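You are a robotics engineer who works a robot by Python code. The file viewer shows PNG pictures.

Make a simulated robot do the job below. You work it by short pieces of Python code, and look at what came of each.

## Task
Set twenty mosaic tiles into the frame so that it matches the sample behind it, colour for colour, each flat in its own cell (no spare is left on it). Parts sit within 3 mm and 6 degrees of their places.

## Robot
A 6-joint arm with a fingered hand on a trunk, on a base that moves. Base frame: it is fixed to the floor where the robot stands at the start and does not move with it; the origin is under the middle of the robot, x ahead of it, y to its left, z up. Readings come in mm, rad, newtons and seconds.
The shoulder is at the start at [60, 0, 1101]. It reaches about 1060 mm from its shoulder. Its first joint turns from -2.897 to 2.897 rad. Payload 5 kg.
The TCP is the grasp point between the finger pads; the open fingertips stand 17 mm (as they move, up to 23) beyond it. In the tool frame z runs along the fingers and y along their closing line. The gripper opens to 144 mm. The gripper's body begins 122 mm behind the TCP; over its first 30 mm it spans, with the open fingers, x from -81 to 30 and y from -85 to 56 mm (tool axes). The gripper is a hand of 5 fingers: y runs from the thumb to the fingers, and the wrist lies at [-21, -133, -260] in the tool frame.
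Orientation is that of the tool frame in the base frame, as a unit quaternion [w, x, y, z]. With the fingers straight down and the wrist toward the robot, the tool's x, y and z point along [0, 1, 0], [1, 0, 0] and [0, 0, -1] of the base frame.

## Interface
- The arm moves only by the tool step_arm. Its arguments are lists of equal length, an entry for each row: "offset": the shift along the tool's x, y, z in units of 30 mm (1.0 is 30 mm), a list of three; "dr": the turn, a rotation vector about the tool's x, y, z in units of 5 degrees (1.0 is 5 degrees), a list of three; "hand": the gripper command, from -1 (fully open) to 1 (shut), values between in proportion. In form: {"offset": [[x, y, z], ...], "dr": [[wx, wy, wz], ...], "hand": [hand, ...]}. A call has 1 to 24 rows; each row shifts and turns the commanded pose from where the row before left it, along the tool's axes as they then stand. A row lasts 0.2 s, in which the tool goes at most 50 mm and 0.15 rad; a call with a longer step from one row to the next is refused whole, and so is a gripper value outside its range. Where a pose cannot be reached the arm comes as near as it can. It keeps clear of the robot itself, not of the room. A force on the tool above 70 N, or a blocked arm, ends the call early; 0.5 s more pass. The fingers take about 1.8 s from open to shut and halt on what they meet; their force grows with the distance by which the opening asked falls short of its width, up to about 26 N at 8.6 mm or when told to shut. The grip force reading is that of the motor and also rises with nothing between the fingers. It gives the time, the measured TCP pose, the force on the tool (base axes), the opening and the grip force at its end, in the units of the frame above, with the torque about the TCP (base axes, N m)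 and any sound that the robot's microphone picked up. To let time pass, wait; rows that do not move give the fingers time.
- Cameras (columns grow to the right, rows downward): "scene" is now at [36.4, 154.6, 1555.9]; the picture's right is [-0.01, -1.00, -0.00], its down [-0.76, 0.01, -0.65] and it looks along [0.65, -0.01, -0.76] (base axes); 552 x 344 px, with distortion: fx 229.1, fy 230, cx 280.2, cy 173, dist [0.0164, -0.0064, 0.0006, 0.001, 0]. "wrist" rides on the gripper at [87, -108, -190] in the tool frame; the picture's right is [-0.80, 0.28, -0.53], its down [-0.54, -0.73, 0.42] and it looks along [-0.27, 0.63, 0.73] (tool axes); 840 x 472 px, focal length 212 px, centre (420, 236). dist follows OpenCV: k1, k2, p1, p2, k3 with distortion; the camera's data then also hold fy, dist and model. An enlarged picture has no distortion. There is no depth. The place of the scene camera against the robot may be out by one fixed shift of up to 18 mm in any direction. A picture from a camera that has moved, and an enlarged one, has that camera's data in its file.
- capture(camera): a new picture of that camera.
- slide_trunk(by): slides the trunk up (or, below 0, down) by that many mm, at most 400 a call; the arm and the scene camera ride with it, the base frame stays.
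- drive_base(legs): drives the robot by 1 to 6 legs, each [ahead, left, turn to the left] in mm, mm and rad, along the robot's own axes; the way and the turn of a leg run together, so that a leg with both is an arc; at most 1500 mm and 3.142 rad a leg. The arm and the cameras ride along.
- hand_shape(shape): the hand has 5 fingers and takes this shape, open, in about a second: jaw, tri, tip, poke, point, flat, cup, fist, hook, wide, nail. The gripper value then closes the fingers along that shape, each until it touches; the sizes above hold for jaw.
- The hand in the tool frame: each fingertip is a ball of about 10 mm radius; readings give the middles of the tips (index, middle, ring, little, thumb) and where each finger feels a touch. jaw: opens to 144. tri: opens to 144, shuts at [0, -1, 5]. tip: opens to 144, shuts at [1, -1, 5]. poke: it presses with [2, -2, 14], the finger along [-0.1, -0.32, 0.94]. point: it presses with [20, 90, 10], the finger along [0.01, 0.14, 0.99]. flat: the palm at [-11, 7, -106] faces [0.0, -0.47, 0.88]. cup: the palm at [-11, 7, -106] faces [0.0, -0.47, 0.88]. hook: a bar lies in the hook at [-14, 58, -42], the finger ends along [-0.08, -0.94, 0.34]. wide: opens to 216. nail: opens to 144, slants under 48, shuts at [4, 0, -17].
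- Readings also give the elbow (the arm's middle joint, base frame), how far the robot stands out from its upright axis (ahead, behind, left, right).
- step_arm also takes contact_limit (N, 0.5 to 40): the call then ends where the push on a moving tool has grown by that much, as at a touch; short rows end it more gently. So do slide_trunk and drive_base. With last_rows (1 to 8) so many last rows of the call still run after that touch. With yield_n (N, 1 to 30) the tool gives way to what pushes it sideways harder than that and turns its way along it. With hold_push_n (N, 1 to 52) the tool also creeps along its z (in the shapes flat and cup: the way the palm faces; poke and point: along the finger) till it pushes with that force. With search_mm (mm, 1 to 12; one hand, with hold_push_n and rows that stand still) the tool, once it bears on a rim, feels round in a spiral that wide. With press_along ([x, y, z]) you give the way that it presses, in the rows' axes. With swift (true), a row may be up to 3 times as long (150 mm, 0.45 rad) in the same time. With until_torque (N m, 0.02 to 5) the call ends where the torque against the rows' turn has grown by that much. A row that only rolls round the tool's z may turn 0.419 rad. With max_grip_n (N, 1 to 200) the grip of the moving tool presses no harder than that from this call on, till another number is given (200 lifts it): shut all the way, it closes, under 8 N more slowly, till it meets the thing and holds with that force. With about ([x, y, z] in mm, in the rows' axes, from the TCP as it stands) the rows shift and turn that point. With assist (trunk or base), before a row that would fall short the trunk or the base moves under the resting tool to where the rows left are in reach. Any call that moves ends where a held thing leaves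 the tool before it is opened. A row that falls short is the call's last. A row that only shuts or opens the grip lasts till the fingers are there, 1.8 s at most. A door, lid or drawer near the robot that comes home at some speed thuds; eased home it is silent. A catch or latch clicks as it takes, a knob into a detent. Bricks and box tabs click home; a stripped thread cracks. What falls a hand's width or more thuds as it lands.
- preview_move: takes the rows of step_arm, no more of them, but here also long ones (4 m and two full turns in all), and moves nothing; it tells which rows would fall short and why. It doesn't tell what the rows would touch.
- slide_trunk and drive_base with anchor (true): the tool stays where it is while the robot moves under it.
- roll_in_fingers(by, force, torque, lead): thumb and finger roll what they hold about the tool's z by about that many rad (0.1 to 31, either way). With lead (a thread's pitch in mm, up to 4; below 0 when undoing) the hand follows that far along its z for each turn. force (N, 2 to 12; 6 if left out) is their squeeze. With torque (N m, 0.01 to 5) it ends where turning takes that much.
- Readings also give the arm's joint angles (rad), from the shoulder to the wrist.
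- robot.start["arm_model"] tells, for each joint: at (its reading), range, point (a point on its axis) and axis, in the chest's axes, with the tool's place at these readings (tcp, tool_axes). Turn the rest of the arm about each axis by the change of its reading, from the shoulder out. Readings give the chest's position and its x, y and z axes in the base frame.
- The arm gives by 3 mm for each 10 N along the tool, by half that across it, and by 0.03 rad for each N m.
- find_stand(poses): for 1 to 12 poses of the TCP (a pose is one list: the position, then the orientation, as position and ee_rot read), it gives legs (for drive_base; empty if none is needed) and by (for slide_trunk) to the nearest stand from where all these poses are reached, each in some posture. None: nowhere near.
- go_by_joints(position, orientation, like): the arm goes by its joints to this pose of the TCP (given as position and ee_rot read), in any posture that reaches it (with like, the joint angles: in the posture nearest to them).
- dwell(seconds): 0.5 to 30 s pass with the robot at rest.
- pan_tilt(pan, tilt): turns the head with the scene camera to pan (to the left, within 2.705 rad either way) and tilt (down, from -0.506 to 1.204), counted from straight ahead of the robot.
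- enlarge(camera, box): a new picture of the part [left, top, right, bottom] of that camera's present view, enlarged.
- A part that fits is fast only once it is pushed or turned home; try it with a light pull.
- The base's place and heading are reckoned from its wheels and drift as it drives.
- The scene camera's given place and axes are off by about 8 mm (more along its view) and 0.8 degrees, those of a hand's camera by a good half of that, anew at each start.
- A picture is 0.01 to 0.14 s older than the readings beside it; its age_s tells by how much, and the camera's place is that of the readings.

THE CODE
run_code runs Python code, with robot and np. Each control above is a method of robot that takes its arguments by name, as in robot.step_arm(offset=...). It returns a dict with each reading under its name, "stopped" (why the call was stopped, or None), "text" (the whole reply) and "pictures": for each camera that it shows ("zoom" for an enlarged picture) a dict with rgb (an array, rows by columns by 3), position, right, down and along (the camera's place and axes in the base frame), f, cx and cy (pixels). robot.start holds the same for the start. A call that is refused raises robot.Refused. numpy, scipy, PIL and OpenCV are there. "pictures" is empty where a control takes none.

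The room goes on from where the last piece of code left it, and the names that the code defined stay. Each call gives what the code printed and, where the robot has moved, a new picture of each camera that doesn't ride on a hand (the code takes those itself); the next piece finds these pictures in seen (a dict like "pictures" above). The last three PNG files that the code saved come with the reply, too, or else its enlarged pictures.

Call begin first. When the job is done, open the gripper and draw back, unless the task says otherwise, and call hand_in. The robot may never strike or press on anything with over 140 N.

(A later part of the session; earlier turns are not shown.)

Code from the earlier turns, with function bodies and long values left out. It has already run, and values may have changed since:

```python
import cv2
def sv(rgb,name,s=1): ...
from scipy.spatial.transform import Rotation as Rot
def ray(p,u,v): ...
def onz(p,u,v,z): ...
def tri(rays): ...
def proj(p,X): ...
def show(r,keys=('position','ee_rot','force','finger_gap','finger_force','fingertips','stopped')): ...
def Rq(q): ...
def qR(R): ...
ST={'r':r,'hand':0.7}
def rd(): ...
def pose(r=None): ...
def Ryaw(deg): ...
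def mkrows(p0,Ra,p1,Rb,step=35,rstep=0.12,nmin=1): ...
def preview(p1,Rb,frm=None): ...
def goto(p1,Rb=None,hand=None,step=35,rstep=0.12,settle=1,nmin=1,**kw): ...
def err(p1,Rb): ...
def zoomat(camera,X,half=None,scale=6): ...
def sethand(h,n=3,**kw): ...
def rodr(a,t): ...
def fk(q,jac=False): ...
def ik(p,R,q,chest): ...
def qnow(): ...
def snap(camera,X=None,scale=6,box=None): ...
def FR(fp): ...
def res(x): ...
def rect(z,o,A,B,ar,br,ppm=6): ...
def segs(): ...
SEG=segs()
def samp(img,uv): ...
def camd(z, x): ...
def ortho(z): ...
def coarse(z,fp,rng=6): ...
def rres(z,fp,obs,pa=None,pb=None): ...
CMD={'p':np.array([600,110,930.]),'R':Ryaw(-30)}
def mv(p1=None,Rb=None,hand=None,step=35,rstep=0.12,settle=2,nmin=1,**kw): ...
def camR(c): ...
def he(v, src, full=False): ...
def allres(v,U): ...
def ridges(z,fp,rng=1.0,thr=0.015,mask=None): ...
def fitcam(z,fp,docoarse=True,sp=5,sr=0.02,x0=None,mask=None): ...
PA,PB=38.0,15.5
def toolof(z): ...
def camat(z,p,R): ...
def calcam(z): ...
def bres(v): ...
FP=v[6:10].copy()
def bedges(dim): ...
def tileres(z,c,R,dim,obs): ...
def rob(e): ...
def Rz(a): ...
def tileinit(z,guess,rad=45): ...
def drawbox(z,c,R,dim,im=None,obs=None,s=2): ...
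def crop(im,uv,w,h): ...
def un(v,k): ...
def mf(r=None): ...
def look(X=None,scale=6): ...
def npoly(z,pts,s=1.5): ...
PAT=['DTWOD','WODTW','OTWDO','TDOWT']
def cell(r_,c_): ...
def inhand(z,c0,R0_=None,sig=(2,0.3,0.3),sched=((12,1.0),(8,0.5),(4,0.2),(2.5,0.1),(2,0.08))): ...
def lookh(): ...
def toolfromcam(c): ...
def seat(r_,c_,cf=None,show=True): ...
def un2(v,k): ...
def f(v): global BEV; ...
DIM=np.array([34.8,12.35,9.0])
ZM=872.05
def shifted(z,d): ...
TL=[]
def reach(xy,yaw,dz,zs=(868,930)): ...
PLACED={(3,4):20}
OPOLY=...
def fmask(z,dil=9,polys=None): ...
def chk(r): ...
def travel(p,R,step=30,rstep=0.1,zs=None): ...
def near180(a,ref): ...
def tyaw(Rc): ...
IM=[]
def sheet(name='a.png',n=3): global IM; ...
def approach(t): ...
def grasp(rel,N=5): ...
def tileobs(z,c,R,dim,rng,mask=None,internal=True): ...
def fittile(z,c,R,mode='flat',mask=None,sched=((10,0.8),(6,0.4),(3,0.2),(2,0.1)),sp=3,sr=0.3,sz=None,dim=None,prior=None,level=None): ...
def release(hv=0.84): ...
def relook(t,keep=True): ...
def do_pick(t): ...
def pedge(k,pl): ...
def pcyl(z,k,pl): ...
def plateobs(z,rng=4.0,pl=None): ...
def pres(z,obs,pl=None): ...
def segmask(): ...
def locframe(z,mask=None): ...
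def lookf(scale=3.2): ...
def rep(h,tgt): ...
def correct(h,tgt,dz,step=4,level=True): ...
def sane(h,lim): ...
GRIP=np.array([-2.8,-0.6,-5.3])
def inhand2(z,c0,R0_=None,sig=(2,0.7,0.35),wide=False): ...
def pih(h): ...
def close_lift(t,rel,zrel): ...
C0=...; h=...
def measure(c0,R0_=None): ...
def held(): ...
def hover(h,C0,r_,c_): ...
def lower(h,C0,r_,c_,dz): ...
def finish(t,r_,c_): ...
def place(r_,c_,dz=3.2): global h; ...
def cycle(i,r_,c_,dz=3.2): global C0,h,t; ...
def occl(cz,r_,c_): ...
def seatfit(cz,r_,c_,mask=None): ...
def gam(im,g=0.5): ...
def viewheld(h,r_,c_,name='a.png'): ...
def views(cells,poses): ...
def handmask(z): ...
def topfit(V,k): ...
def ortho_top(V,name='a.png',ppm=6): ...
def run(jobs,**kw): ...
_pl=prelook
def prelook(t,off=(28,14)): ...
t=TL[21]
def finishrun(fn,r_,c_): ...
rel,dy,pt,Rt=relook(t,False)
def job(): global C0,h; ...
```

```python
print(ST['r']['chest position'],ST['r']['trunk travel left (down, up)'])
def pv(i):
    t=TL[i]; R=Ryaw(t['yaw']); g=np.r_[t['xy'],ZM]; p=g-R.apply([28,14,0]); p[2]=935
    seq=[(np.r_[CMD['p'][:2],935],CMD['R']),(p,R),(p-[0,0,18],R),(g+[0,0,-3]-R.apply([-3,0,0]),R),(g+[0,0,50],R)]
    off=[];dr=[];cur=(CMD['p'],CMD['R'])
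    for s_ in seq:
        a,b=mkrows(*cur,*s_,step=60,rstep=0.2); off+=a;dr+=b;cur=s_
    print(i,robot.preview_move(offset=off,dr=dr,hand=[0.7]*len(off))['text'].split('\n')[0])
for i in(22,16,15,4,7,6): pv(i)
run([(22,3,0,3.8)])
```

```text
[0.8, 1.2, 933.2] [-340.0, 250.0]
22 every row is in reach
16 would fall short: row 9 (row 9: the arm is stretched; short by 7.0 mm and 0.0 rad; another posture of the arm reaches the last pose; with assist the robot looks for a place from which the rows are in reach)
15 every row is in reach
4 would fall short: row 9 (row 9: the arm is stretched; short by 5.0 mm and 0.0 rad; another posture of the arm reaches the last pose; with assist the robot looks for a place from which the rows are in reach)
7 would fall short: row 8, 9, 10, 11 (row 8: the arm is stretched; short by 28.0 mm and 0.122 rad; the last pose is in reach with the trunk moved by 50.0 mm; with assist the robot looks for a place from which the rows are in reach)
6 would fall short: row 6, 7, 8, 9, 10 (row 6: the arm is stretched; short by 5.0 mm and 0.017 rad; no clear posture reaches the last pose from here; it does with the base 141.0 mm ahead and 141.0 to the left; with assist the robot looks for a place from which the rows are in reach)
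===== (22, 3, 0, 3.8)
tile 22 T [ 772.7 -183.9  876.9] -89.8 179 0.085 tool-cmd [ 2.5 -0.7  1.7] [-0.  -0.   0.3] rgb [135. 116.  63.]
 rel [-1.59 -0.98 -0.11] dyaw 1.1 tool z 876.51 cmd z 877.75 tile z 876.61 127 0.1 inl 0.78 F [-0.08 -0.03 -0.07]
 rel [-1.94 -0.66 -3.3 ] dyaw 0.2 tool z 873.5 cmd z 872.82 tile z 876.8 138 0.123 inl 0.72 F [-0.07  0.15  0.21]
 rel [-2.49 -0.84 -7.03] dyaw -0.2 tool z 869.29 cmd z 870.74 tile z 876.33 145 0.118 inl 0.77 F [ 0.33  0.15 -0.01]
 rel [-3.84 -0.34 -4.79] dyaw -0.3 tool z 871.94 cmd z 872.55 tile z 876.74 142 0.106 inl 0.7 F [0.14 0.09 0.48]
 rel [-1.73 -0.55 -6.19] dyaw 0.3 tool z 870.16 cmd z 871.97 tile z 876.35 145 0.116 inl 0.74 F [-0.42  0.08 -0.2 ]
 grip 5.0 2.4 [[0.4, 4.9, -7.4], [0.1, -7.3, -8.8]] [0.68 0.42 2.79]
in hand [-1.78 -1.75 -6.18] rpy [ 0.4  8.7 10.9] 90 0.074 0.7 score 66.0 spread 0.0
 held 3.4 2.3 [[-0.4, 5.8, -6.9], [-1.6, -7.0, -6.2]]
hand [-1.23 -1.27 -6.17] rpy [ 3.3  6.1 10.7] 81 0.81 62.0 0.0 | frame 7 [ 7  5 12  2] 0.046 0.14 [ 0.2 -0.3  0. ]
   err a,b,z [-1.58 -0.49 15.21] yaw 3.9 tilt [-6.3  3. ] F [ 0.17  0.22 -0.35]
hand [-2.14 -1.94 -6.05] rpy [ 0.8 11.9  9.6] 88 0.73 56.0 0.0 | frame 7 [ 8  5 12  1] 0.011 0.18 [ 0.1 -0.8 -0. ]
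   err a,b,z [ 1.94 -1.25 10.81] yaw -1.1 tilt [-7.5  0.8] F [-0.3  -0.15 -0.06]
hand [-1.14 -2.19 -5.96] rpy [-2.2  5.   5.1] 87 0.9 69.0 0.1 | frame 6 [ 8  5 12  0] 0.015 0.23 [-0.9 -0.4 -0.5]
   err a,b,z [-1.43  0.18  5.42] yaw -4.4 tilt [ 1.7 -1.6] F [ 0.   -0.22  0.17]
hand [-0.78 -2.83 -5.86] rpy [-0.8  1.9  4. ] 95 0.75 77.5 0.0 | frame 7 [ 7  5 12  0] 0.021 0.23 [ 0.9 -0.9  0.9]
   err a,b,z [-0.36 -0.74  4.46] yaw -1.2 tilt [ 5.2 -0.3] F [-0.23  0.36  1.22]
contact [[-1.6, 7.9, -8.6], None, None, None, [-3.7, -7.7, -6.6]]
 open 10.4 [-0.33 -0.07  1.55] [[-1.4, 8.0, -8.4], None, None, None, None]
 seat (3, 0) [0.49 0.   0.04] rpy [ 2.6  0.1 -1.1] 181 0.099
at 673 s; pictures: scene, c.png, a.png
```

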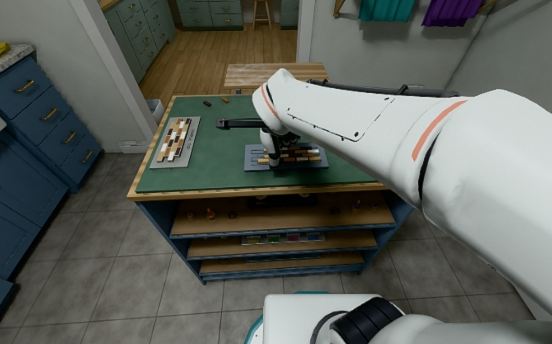

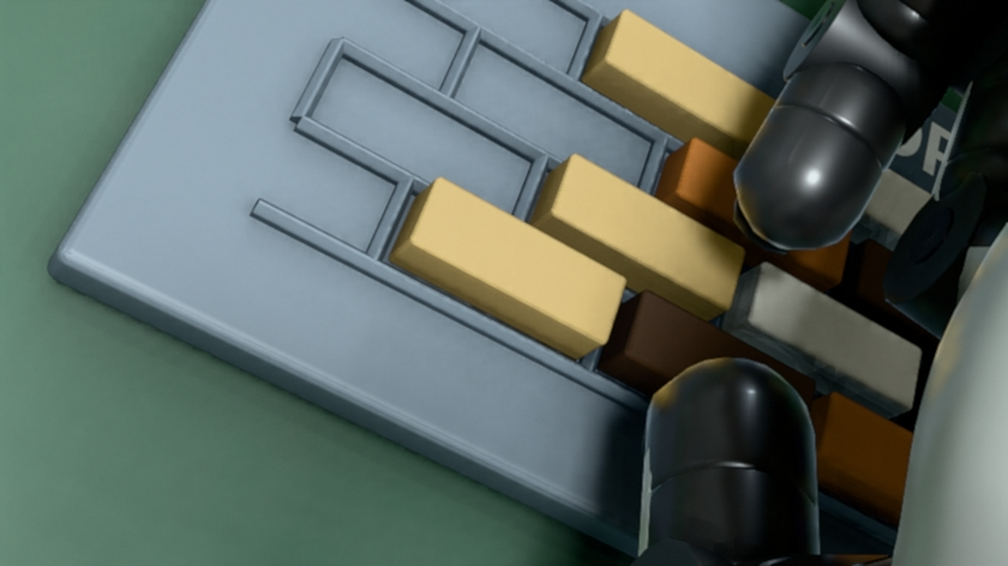

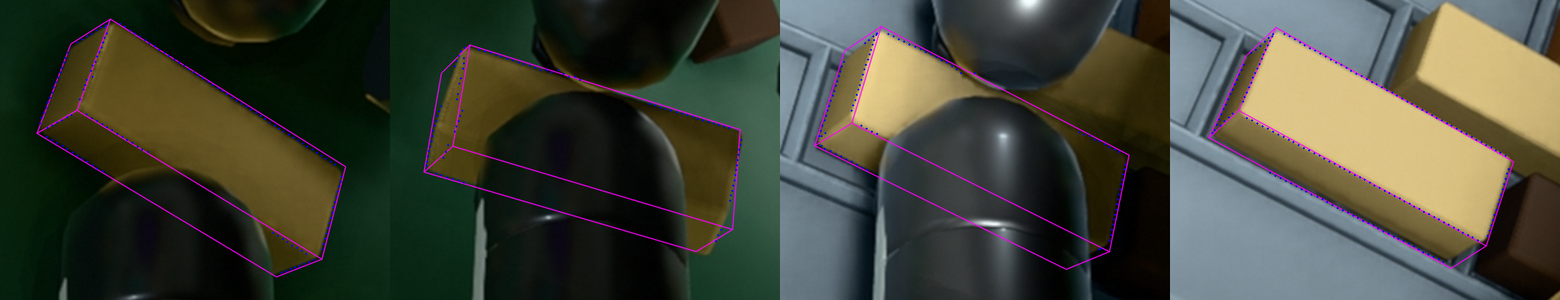

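```python
for dz in(-130,-100,-70,-40,0):
    ch=np.array([1,0,1100+dz]); out=[]
    for i in(16,4,7):
        t=TL[i]; q=np.array([-0.1,-0.17,2.08,-0.29,0.68,0]); R=Ryaw(t['yaw'])
        for s_ in np.linspace(0,1,10): q,ok,s=ik([600+(t['xy'][0]-600)*s_,100+(t['xy'][1]-100)*s_,925],Ryaw(t['yaw']*s_),q,ch)
        o_=[]
        for p_ in (np.r_[t['xy'],925]-R.apply([28,14,0]),np.r_[t['xy'],905],np.r_[t['xy'],868]):
            q,ok,s=ik(p_,R,q,ch); o_.append((round(s*30,1),round(q[2],2)) if ok else None)
        out.append(o_)
    print(dz,[[ (float(a[0]),float(a[1])) if a else None for a in o_] for o_ in out])
r=mv([*CMD['p'][:2],940],step=15)
r=robot.slide_trunk(by=70); ST['r']=r; print(r['position'],r['chest position'],r['stopped'])
CMD['p'],CMD['R']=pose(); r=mv(settle=3); z=lookh(); CMD['p'],CMD['R']=toolof(z); print(CMD['p'])
for i in(16,15,4,7): pv(i)
```

```text
-130 [[(3.2, 0.52), (5.2, 0.74), (5.8, 0.82)], [(3.6, 0.56), (6.2, 0.86), (6.8, 0.93)], [None, (0.2, 0.22), (3.1, 0.5)]]
-100 [[(4.2, 0.63), (5.7, 0.81), (6.2, 0.87)], [(4.6, 0.66), (6.7, 0.91), (7.1, 0.97)], [None, (2.8, 0.48), (3.9, 0.59)]]
-70 [[(4.9, 0.71), (6.1, 0.86), (6.5, 0.91)], [(5.2, 0.74), (7.0, 0.96), (7.3, 1.0)], [None, None, (4.4, 0.65)]]
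-40 [[(5.4, 0.77), (6.4, 0.9), (6.6, 0.93)], [(5.7, 0.79), (7.3, 0.99), (7.5, 1.03)], [None, (4.3, 0.64), (4.8, 0.69)]]
0 [[(5.8, 0.82), (6.6, 0.93), (6.7, 0.95)], [(6.1, 0.84), (7.5, 1.03), (7.5, 1.04)], [(0.0, 0.21), (4.8, 0.69), (5.0, 0.71)]]
[500.9, 165.4, 1009.2] [0.4, 0.5, 1001.4] None
[ 500.8809144   164.61069462 1010.51535125]
16 every row is in reach
15 every row is in reach
4 every row is in reach
7 would fall short: row 9, 10 (row 9: the arm is stretched; short by 15.0 mm and 0.052 rad; another posture of the arm reaches the last pose; with assist the robot looks for a place from which the rows are in reach)
at 676 s; pictures: scene, 1154_zoom.png
```

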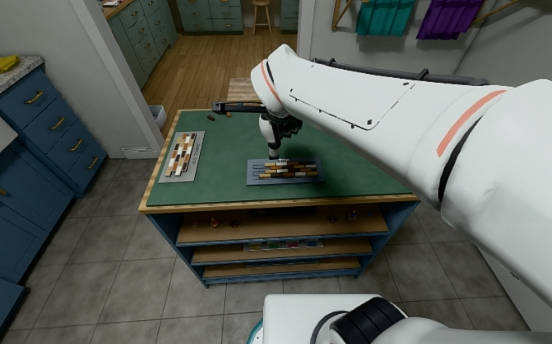

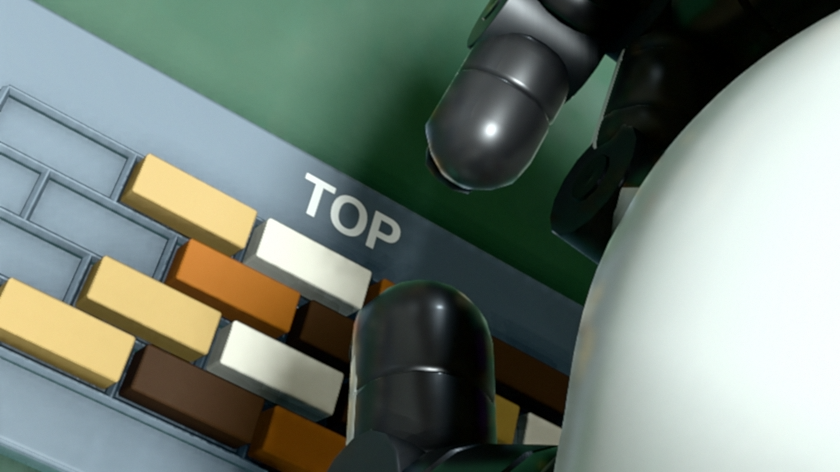

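```python
def cycle(i,r_,c_,dz=3.2):
    global h,C0,t
    t=TL[i]; assert t['col']==PAT[r_][c_] and not t['used'] and (r_,c_) not in PLACED
    h,C0=do_pick(t)
    if abs(h['eul'][1])>8.5 or abs(h['eul'][2])>8.5: raise RuntimeError('twisted grip')
    return place(r_,c_,dz)
def do_pick(t,pre=True):
    if pre:
        if not prelook(t): raise RuntimeError('prelook doubtful')
        IM.pop()
    rel,dy,pt,Rt=approach(t)
    for k in range(7):
        if mf()[2]>1.2: print(ST['r'].get('touch')); mv(CMD['p']+[0,0,4],settle=2); raise RuntimeError('contact at pick')
        zrel=0.65*rel[2]+0.35*(pt[2]-(ZM+4.5))
        d=np.array([rel[0]-GRIP[0],rel[1]-GRIP[1],0]); ez=zrel-GRIP[2]
        if k==6 or(abs(d[0])<0.8 and abs(d[1])<1.2 and -0.35<ez<0.55 and abs(dy)<3): break
        IM.pop(); dd=Rt.apply(d); dd[2]=-ez
        chk(mv(CMD['p']+dd*0.7,Rz(np.radians(dy))*CMD['R'],step=2,settle=3)); rel,dy,pt,Rt=relook(t)
    return close_lift(t,rel,zrel)
GRIP=np.array([-2.9,-0.8,-5.15])
mv([560,100,1000],Ryaw(0)); mv([640,40,940],Ryaw(0))
run([(16,1,0,4.0)])
```

```text
===== (16, 1, 0, 4.0)
tile 16 W [ 832.7 -191.5  876.4] 27.3 178 0.027 tool-cmd [ 1.8  0.9 -2.6] [-0.1  0.   0.1] rgb [247. 253. 238.]
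 rel [-3.89  0.22  3.71] dyaw -0.3 tool z 880.38 cmd z 879.17 tile z 876.67 115 0.025 inl 0.93 F [ 0.17 -0.08  0.05]
 rel [-3.85 -0.57 -4.85] dyaw 0.7 tool z 871.71 cmd z 870.55 tile z 876.56 134 0.061 inl 0.87 F [-0.11 -0.36  0.2 ]
 rel [-2.6  -1.27 -5.08] dyaw -0.4 tool z 871.53 cmd z 870.34 tile z 876.61 133 0.047 inl 0.93 F [ 0.12 -0.17  0.13]
 grip 5.6 2.7 [[1.5, 5.7, -8.2], [-2.0, -6.9, -7.6]] [-0.41 -0.09  1.05]
in hand [-2.63 -1.31 -4.99] rpy [-2.9  3.9  4.3] 103 0.086 0.74 score 83.0 spread 0.0
 held 4.1 2.5 [[-0.9, 5.1, -7.2], [-3.3, -6.8, -7.2]]
hand [-2.39 -1.62 -5.  ] rpy [-0.8  6.4  1.9] 104 0.86 81.5 0.0 | frame 8 [ 6  9 12  6] 0.02 0.08 [-0.2 -0.8  0.3]
   err a,b,z [-0.05 -1.19 15.78] yaw -2.2 tilt [-6.3 -0.6] F [ 0.32 -0.47 -0.58]
hand [-2.41 -1.59 -4.98] rpy [-1.4  6.7  2. ] 102 0.87 81.5 0.0 | frame 5 [ 7  8 12  0] 0.007 0.05 [-0.1 -0.2  0.6]
   err a,b,z [-0.49 -0.33 10.25] yaw -0.1 tilt [-2.3 -1.4] F [ 0.07  0.2  -0.47]
hand [-2.46 -1.54 -4.93] rpy [-1.8  6.6  2. ] 103 0.86 81.0 0.0 | frame 6 [ 6  7 12  0] 0.023 0.03 [-0.2 -0.2  0.4]
   err a,b,z [0.28 0.45 6.06] yaw -0.1 tilt [-2.4 -1.8] F [-0.35 -0.04 -0.59]
hand [-2.51 -1.51 -4.88] rpy [-2.   6.4  2.1] 104 0.86 78.0 0.0 | frame 6 [ 6  7 12  0] 0.013 0.13 [ 0.5 -0.4 -0.2]
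   err a,b,z [ 0.06 -0.75  4.9 ] yaw 0.5 tilt [-2.2 -2.1] F [0.17 0.5  0.05]
hand [-2.54 -1.48 -4.84] rpy [-2.1  6.3  2.1] 104 0.85 78.0 0.0 | frame 7 [ 6  7 12  0] 0.022 0.09 [-0.3 -0.6 -0.2]
   err a,b,z [0.37 0.24 3.87] yaw 0.0 tilt [-1.6 -2.2] F [-0.01  0.27  0.05]
 open 11.9 [-0.19  0.16  0.24] None
 seat (1, 0) [-0.99 -0.15  0.4 ] rpy [ 0.1 -2.3  1.2] 163 0.053
at 711 s; pictures: scene, c.png, a.png
```

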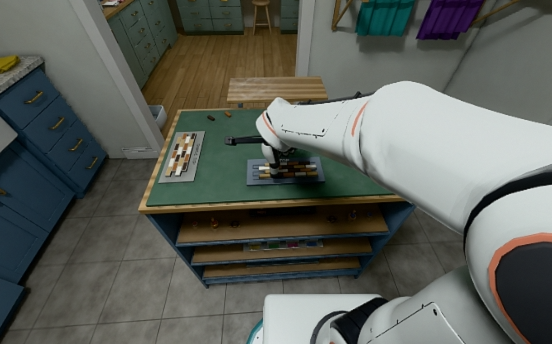

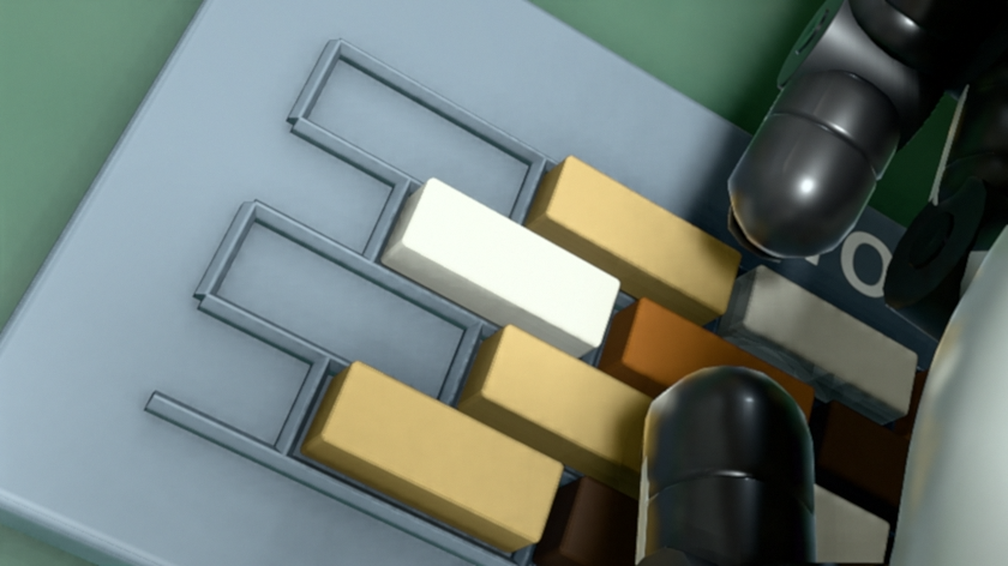

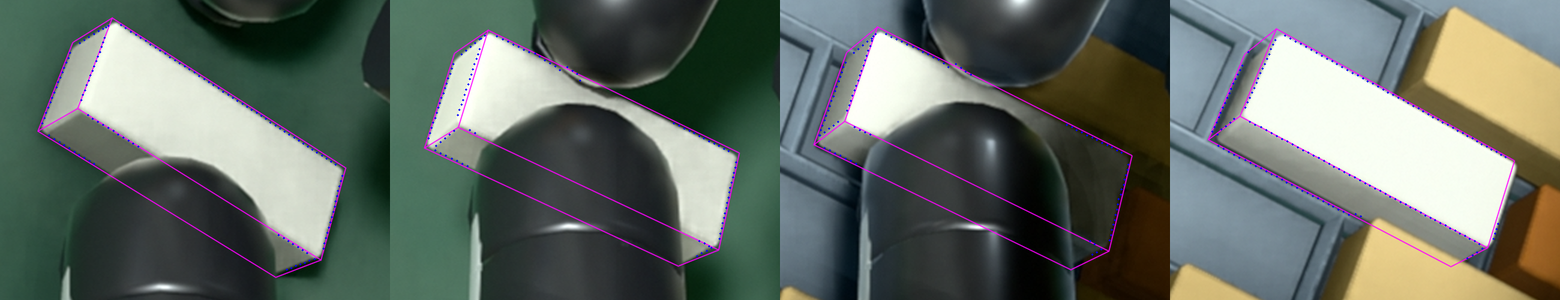

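```python
V=views(PLACED,[(60,-25,940,0),(40,100,940,0),(-10,80,940,0),(150,-20,940,0),(130,100,940,0)])
for k in sorted(PLACED): topfit(V,k)
ortho_top(V[:3]); ortho_top(V[3:],'b.png')
```

```text
view (60, -25) 4 [25 23 12  0] 0.092 0.05 [ 0.2  0.6 -0.4]
view (40, 100) 9 [19  8  8 10] 0.008 0.09 [ 0.1 -0.5 -0.3]
view (-10, 80) 8 [14 18 12  3] 0.019 0.16 [-0.3 -0.   0.2]
view (150, -20) 2 [24 22  0 12] 0.008 0.03 [ 0.3 -0.   0.3]
view (130, 100) 1 [18  7  0 11] 0.018 0.02 [-0.1 -0.8 -0.3]
(0, 1) T a,b,z [-0.04  0.48 -0.42] rpy [ 0.1 -0.1 -0.2] [76, 81, 88, 108, 109]
(0, 2) W a,b,z [ 0.04  0.41 -0.4 ] rpy [-1.   0.4 -0.1] [70, 56, 94, 98, 76]
(0, 3) O a,b,z [ 0.52  0.7  -0.6 ] rpy [1.2 0.3 0.1] [65, 67, 12, 81, 83]
(0, 4) D a,b,z [ 0.63  0.54 -0.35] rpy [ 1.9  1.2 -0.4] [59, 40, 0, 82, 52]
(1, 0) W a,b,z [-0.04  0.27 -0.36] rpy [-1.6 -0.2  0. ] [84, 93, 56, 120, 207]
(1, 1) O a,b,z [ 0.58  0.16 -0.46] rpy [0.6 0.1 0.6] [79, 63, 67, 107, 110]
(1, 2) D a,b,z [ 0.58  0.2  -0.44] rpy [ 1.   0.4 -0.2] [70, 69, 50, 88, 77]
(1, 3) T a,b,z [ 0.16  0.06 -0.35] rpy [-1.   0.3 -0.1] [75, 69, 3, 90, 87]
(1, 4) W a,b,z [ 0.01 -0.21 -0.06] rpy [-1.7  1.2 -0.5] [56, 37, 0, 75, 104]
(2, 1) T a,b,z [ 0.39  0.57 -0.39] rpy [ 0.1 -0.   0.1] [94, 148, 75, 121, 210]
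(2, 2) W a,b,z [ 0.56  0.42 -0.11] rpy [-1.9  0.1  0.1] [77, 67, 69, 110, 94]
(2, 3) D a,b,z [ 0.1   0.5  -0.43] rpy [1.5 0.5 0.1] [77, 120, 40, 82, 158]
(2, 4) O a,b,z [ 0.01  0.01 -0.21] rpy [ 1.2 -0.3  0.2] [54, 109, 0, 90, 101]
(3, 0) T a,b,z [ 0.65  0.33 -0.15] rpy [ 0.2 -0.1 -0.2] [92, 115, 111, 137]
(3, 1) D a,b,z [ 0.35  0.42 -0.2 ] rpy [ 1.4  0.1 -0. ] [95, 76, 77, 121]
(3, 2) O a,b,z [-0.01  0.37 -0.13] rpy [ 0.6 -0.2  0.2] [75, 91, 107, 97]
(3, 3) W a,b,z [ 0.5  -0.06 -0.15] rpy [-2.1  0.6  0.8] [82, 82, 56, 101, 107]
(3, 4) T a,b,z [ 0.42  0.15 -0.34] rpy [0.2 0.  1.1] [18, 75, 53, 80, 71]
at 723 s; pictures: scene, a.png, b.png
```

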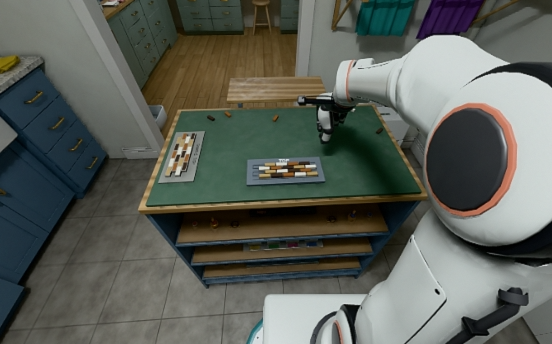

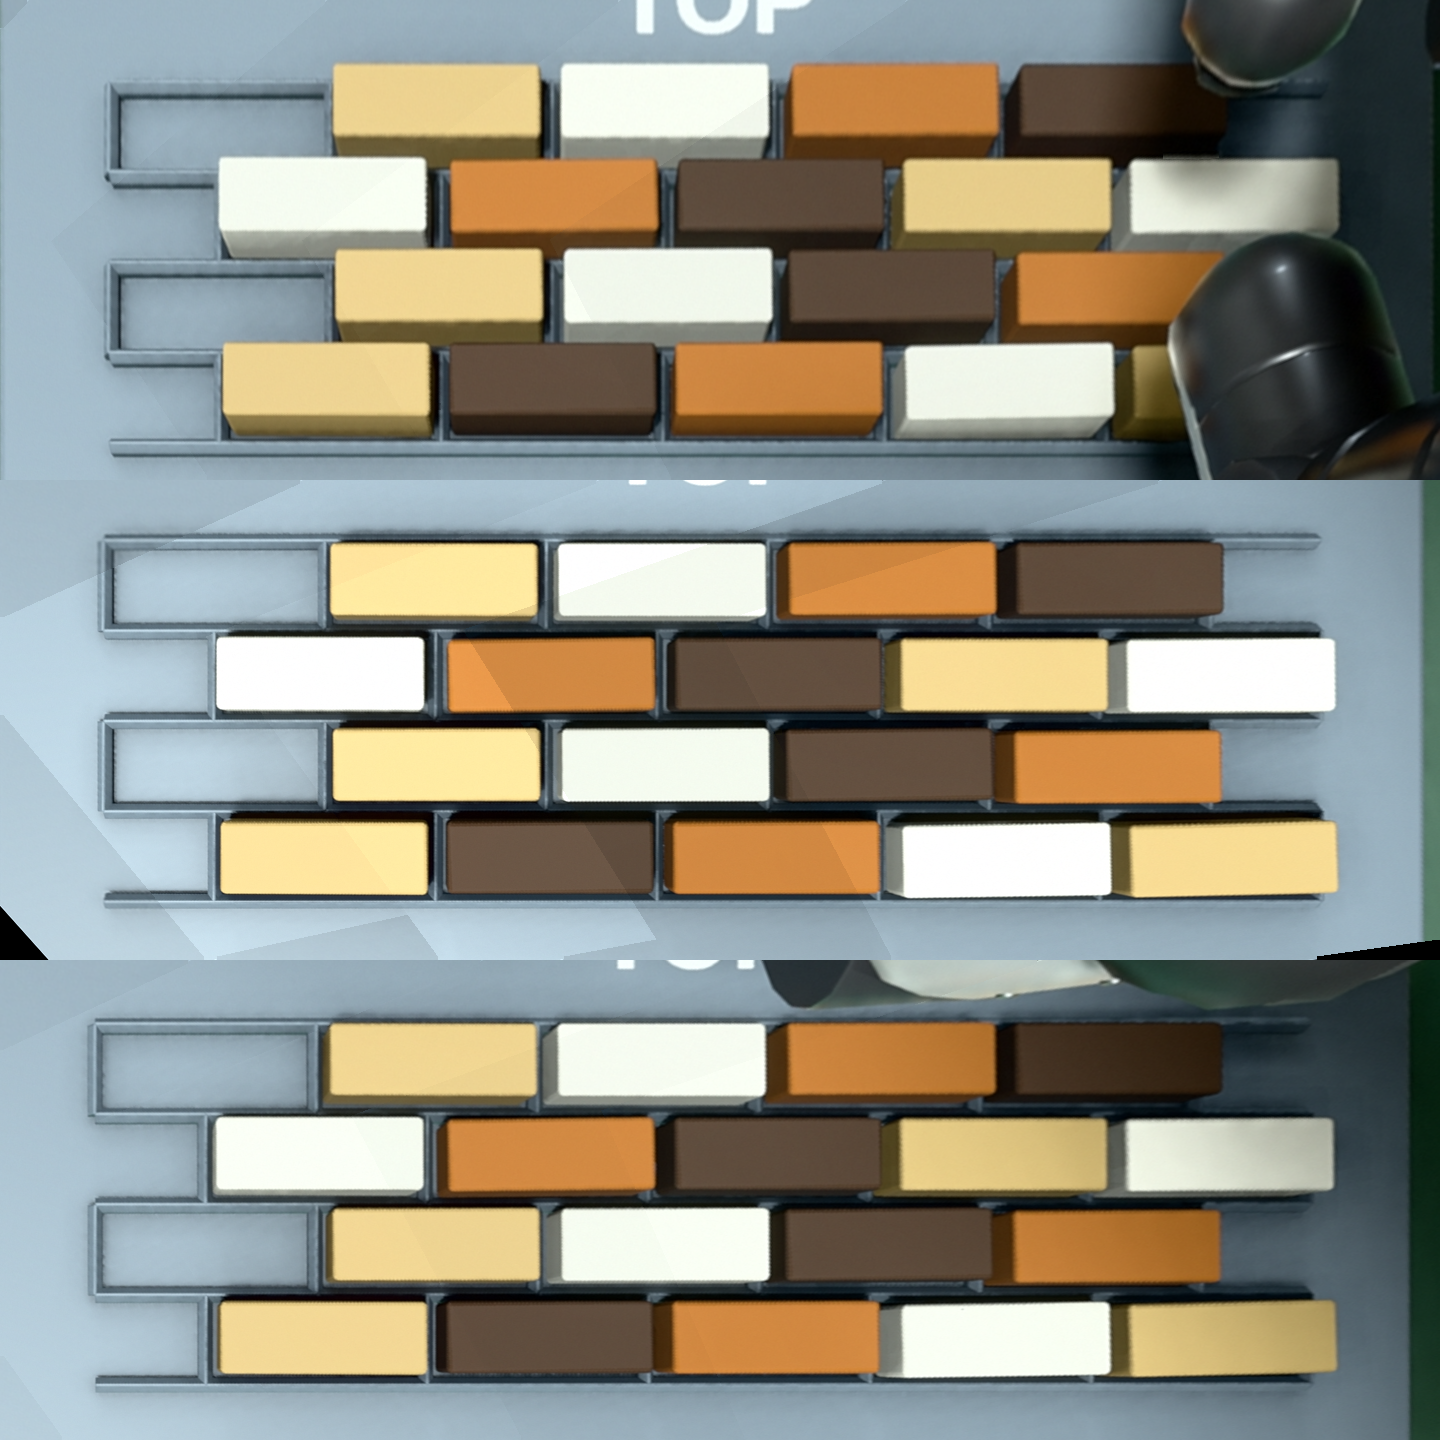

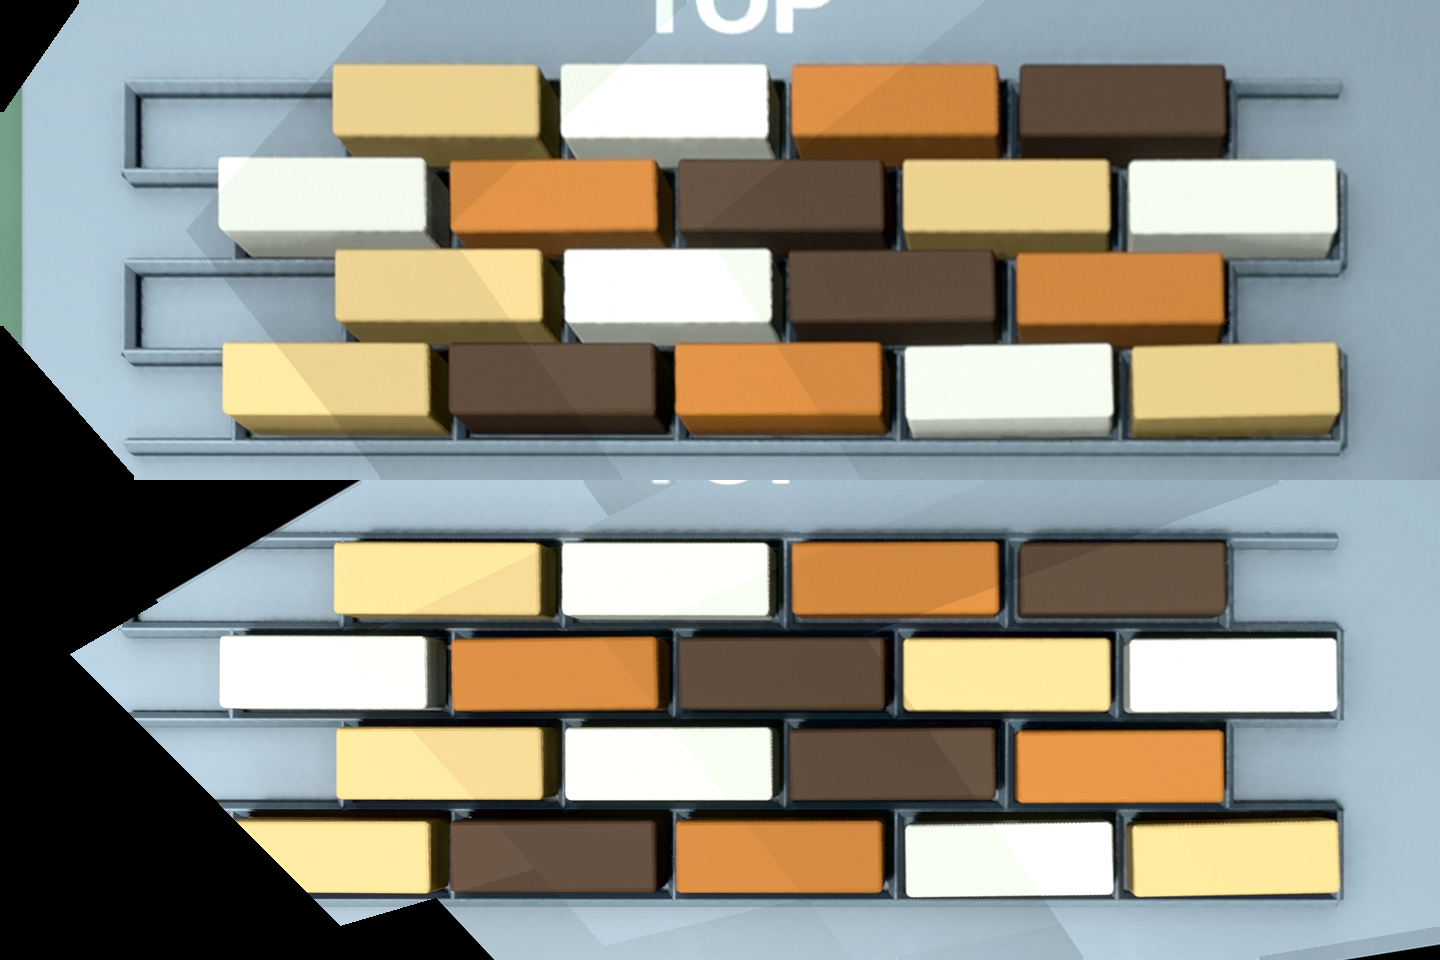

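```python
t=TL[7]; g=np.r_[t['xy'],ZM+4.5]; R=Ryaw(35)
p=g-R.apply([20,25,0]); p[2]=915
travel(p,R,zs=930)
z=snap('wrist',g); c=calcam(z); b=tileinit(c,t['xy'],32)
cc,Rc,obs,e=fittile(c,np.r_[b[1],ZM+4.5],Rz(np.radians(t['yaw']+90)),sched=((16,1.5),(12,1),(8,0.5),(4,0.2),(2.5,0.1)),sz=0.7,mask=fmask(z,polys=OPOLY))
pt,Rt=toolof(z); t['xy']=cc[:2]; t['yaw']=near180(tyaw(Rc),t['yaw']); d=pt-CMD['p']; CMD['p']=CMD['p']+d*0.7; t['off']=d*0.3; t['Roff']=Rt*CMD['R'].inv()
print(cc,t['yaw'],len(obs),np.median(np.abs(e)),d,np.degrees(t['Roff'].as_rotvec()))
IM.append(crop(drawbox(c,cc,Rc,DIM,obs=obs),proj(c,cc)[0]*2,520,400)); sheet(n=1)
R=Ryaw(t['yaw']); pg=np.r_[t['xy'],ZM+4.5]-R.apply(GRIP)
seq=[(pg+[-20,0,25],Ryaw(55)),(pg+[0,0,22],R),(pg+[0,0,-2],R),(pg+[0,0,36],R)]
off=[];dr=[];cur=(CMD['p'],CMD['R'])
for s_ in seq:
    a,b=mkrows(*cur,*s_,step=20,rstep=0.1); off+=a;dr+=b;cur=s_; print(len(off))
print(robot.preview_move(offset=off,dr=dr,hand=[0.7]*len(off))['text'])
```

```text
[828.71544764 162.80222241 876.28565359] 69.52266850045064 168 0.049860987712220736 [-1.76970068  0.94889171  1.16937415] [ 0.05583787  0.11793357 -0.00183687]
4
7
9
11
every row is in reach
fingertips at the last pose, as now bent (base frame): [[830.0, 186.0, 924.0], [836.0, 156.0, 975.0], [856.0, 144.0, 987.0], [871.0, 137.0, 996.0], [816.0, 146.0, 926.0]]
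at 727 s; pictures: scene, a.png
```

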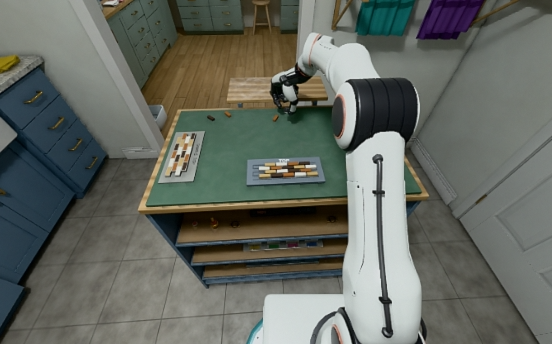

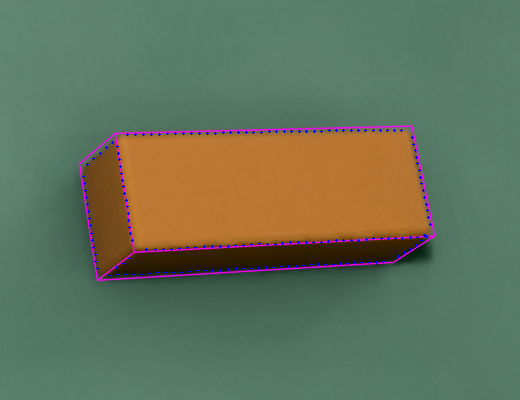

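```python
def job():
    global h,C0
    chk(mv(pg+[-20,0,25],Ryaw(55),step=15,rstep=0.07))
    h,C0=do_pick(t,pre=False)
    if abs(h['eul'][1])>8.5 or abs(h['eul'][2])>8.5: raise RuntimeError('twisted grip')
    chk(mv([740,170,CMD['p'][2]+3],Ryaw(45),step=14,rstep=0.05)); held()
    return place(2,0,4.0)
finishrun(job,2,0)
```

```text
rel [-3.02 -0.41  4.  ] dyaw -0.7 tool z 880.68 cmd z 878.05 tile z 876.68 115 0.03 inl 0.94 F [-0.18 -0.11 -0.09]
 rel [-2.61 -0.16 -5.48] dyaw 0.3 tool z 871.07 cmd z 869.13 tile z 876.55 141 0.055 inl 0.81 F [-0.31  0.03  0.03]
 grip 5.0 2.8 [[-0.4, 3.6, -7.9], [-1.4, -8.9, -7.8]] [0.28 0.4  1.14]
in hand [-2.27 -1.58 -5.27] rpy [-4.8  2.7  3.4] 95 0.106 0.71 score 66.5 spread 0.0
 held 4.7 2.6 [[-1.2, 4.1, -7.3], [-2.4, -8.2, -6.8]]
hand [-2.1  -2.3  -5.36] rpy [-1.4  5.1  1.5] 97 0.87 75.0 0.0 | frame 3 [ 5  4 12  5] 0.182 0.05 [ 0.  -0.   0.8]
   err a,b,z [ 0.31 -1.95 14.61] yaw -1.6 tilt [-5.2 -1.5] F [ 0.19 -0.28 -0.29]
HALT RuntimeError('measure doubtful')
Traceback (most recent call last):
  File "code67", line 9, in <module>
    finishrun(job,2,0)
    ~~~~~~~~~^^^^^^^^^
  File "code61", line 7, in finishrun
    if 'aligned' in repr(ex) or 'measure' in repr(ex): viewheld(h,r_,c_,'b.png')
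                                                       ~~~~~~~~^^^^^^^^^^^^^^^^^
  File "code53", line 4, in viewheld
    cz=camat(h['zh'],h['pt'],h['Rt']); o,A,B=FR(FP); tg=cell(r_,c_); top=h['pt']+h['Rt'].apply(h['c'])+[0,0,4.5]
             ~^^^^^^
KeyError: 'zh'
at 745 s; pictures: scene, b.png
```

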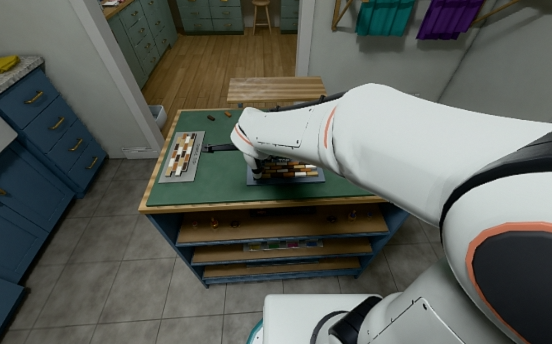

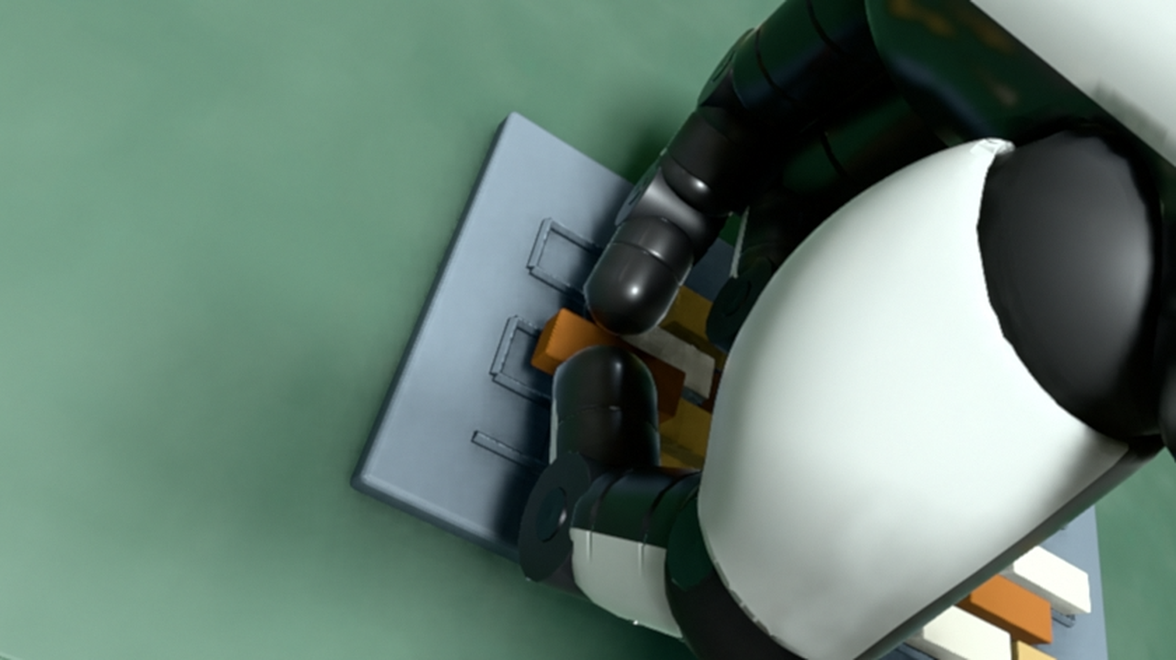

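```python
def sane(h,lim):
    if h['n']<45 or h['inl']<0.6 or (h['cf']['npl'][:3]<2).any() or h['cf']['epl']>0.25 or np.abs(h['err'][:2]).max()>lim or np.abs(h['eul'][:2]).max()>12:
        IM.append(h['im']); sv(h['zf']['rgb'],'b.png',1.4); raise RuntimeError('fit doubtful')
def viewribs(h,r_,c_,name):
    cz=camat(h['zh'],h['pt'],h['Rt']); o,A,B=FR(FP); tg=cell(r_,c_); cz['rgb']=gam(cz['rgb'],0.65); ppm=12
    im=rect(cz,np.array([tg[0],tg[1],o[2]]),A,B,(-45,25),(-30,35),ppm).copy(); a0,b0=(tg-o)@A,(tg-o)@B
    for a,b,d_,hl in SEG:
        for s_ in(-hl,0,hl):
            u,v=(a*PA+(s_ if d_==0 else 0)-a0+45)*ppm,(35-(b*PB+(s_ if d_==1 else 0)-b0))*ppm
            cv2.circle(im,(int(round(u)),int(round(v))),2,(255,0,0),-1)
    sv(im,name)
tgt=cell(2,0)
try:
    h=measure(C0,h['Rl']); rep(h,tgt); sane(h,5)
    chk(correct(h,tgt,10.5)); h=measure(C0,h['Rl']); rep(h,tgt); sane(h,2.5)
    h=lower(h,C0,2,0,4.0)
except Exception as ex: print('HALT',repr(ex))
viewheld(h,2,0,'b.png'); viewribs(h,2,0,'c.png'); sheet()
```

```text
hand [-2.1  -2.3  -5.35] rpy [-1.4  5.2  1.4] 96 0.86 75.0 0.0 | frame 3 [ 4  4 12  5] 0.188 0.04 [ 0.  -0.   0.8]
   err a,b,z [ 0.32 -1.97 14.64] yaw -1.6 tilt [-5.3 -1.5] F [ 0.19 -0.28 -0.29]
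hand [-2.14 -2.3  -5.3 ] rpy [-1.1  5.4  1.4] 98 0.88 75.0 0.0 | frame 2 [ 4  4 12  6] 0.033 0.03 [-0.5 -0.1  0. ]
   err a,b,z [-0.    0.65 11.69] yaw -0.1 tilt [-1.8 -1.4] F [ 0.2   0.1  -0.25]
hand [-2.26 -2.16 -5.26] rpy [-1.6  5.7  1.6] 98 0.86 78.0 0.0 | frame 1 [ 4  2 12  5] 0.006 0.04 [0.1 0.4 0.3]
   err a,b,z [0.75 0.28 5.82] yaw 0.0 tilt [-2.1 -1.9] F [0.03 0.   0.  ]
hand [-2.38 -2.13 -5.16] rpy [-2.1  4.9  1.7] 99 0.75 75.0 0.0 | frame 1 [ 5  3 12  5] 0.021 0.04 [0.2 0.3 0.4]
   err a,b,z [-0.26  0.11  3.8 ] yaw 0.1 tilt [-1.3 -2.4] F [-0.29  0.23  0.05]
at 749 s; pictures: scene, b.png, c.png, a.png
```

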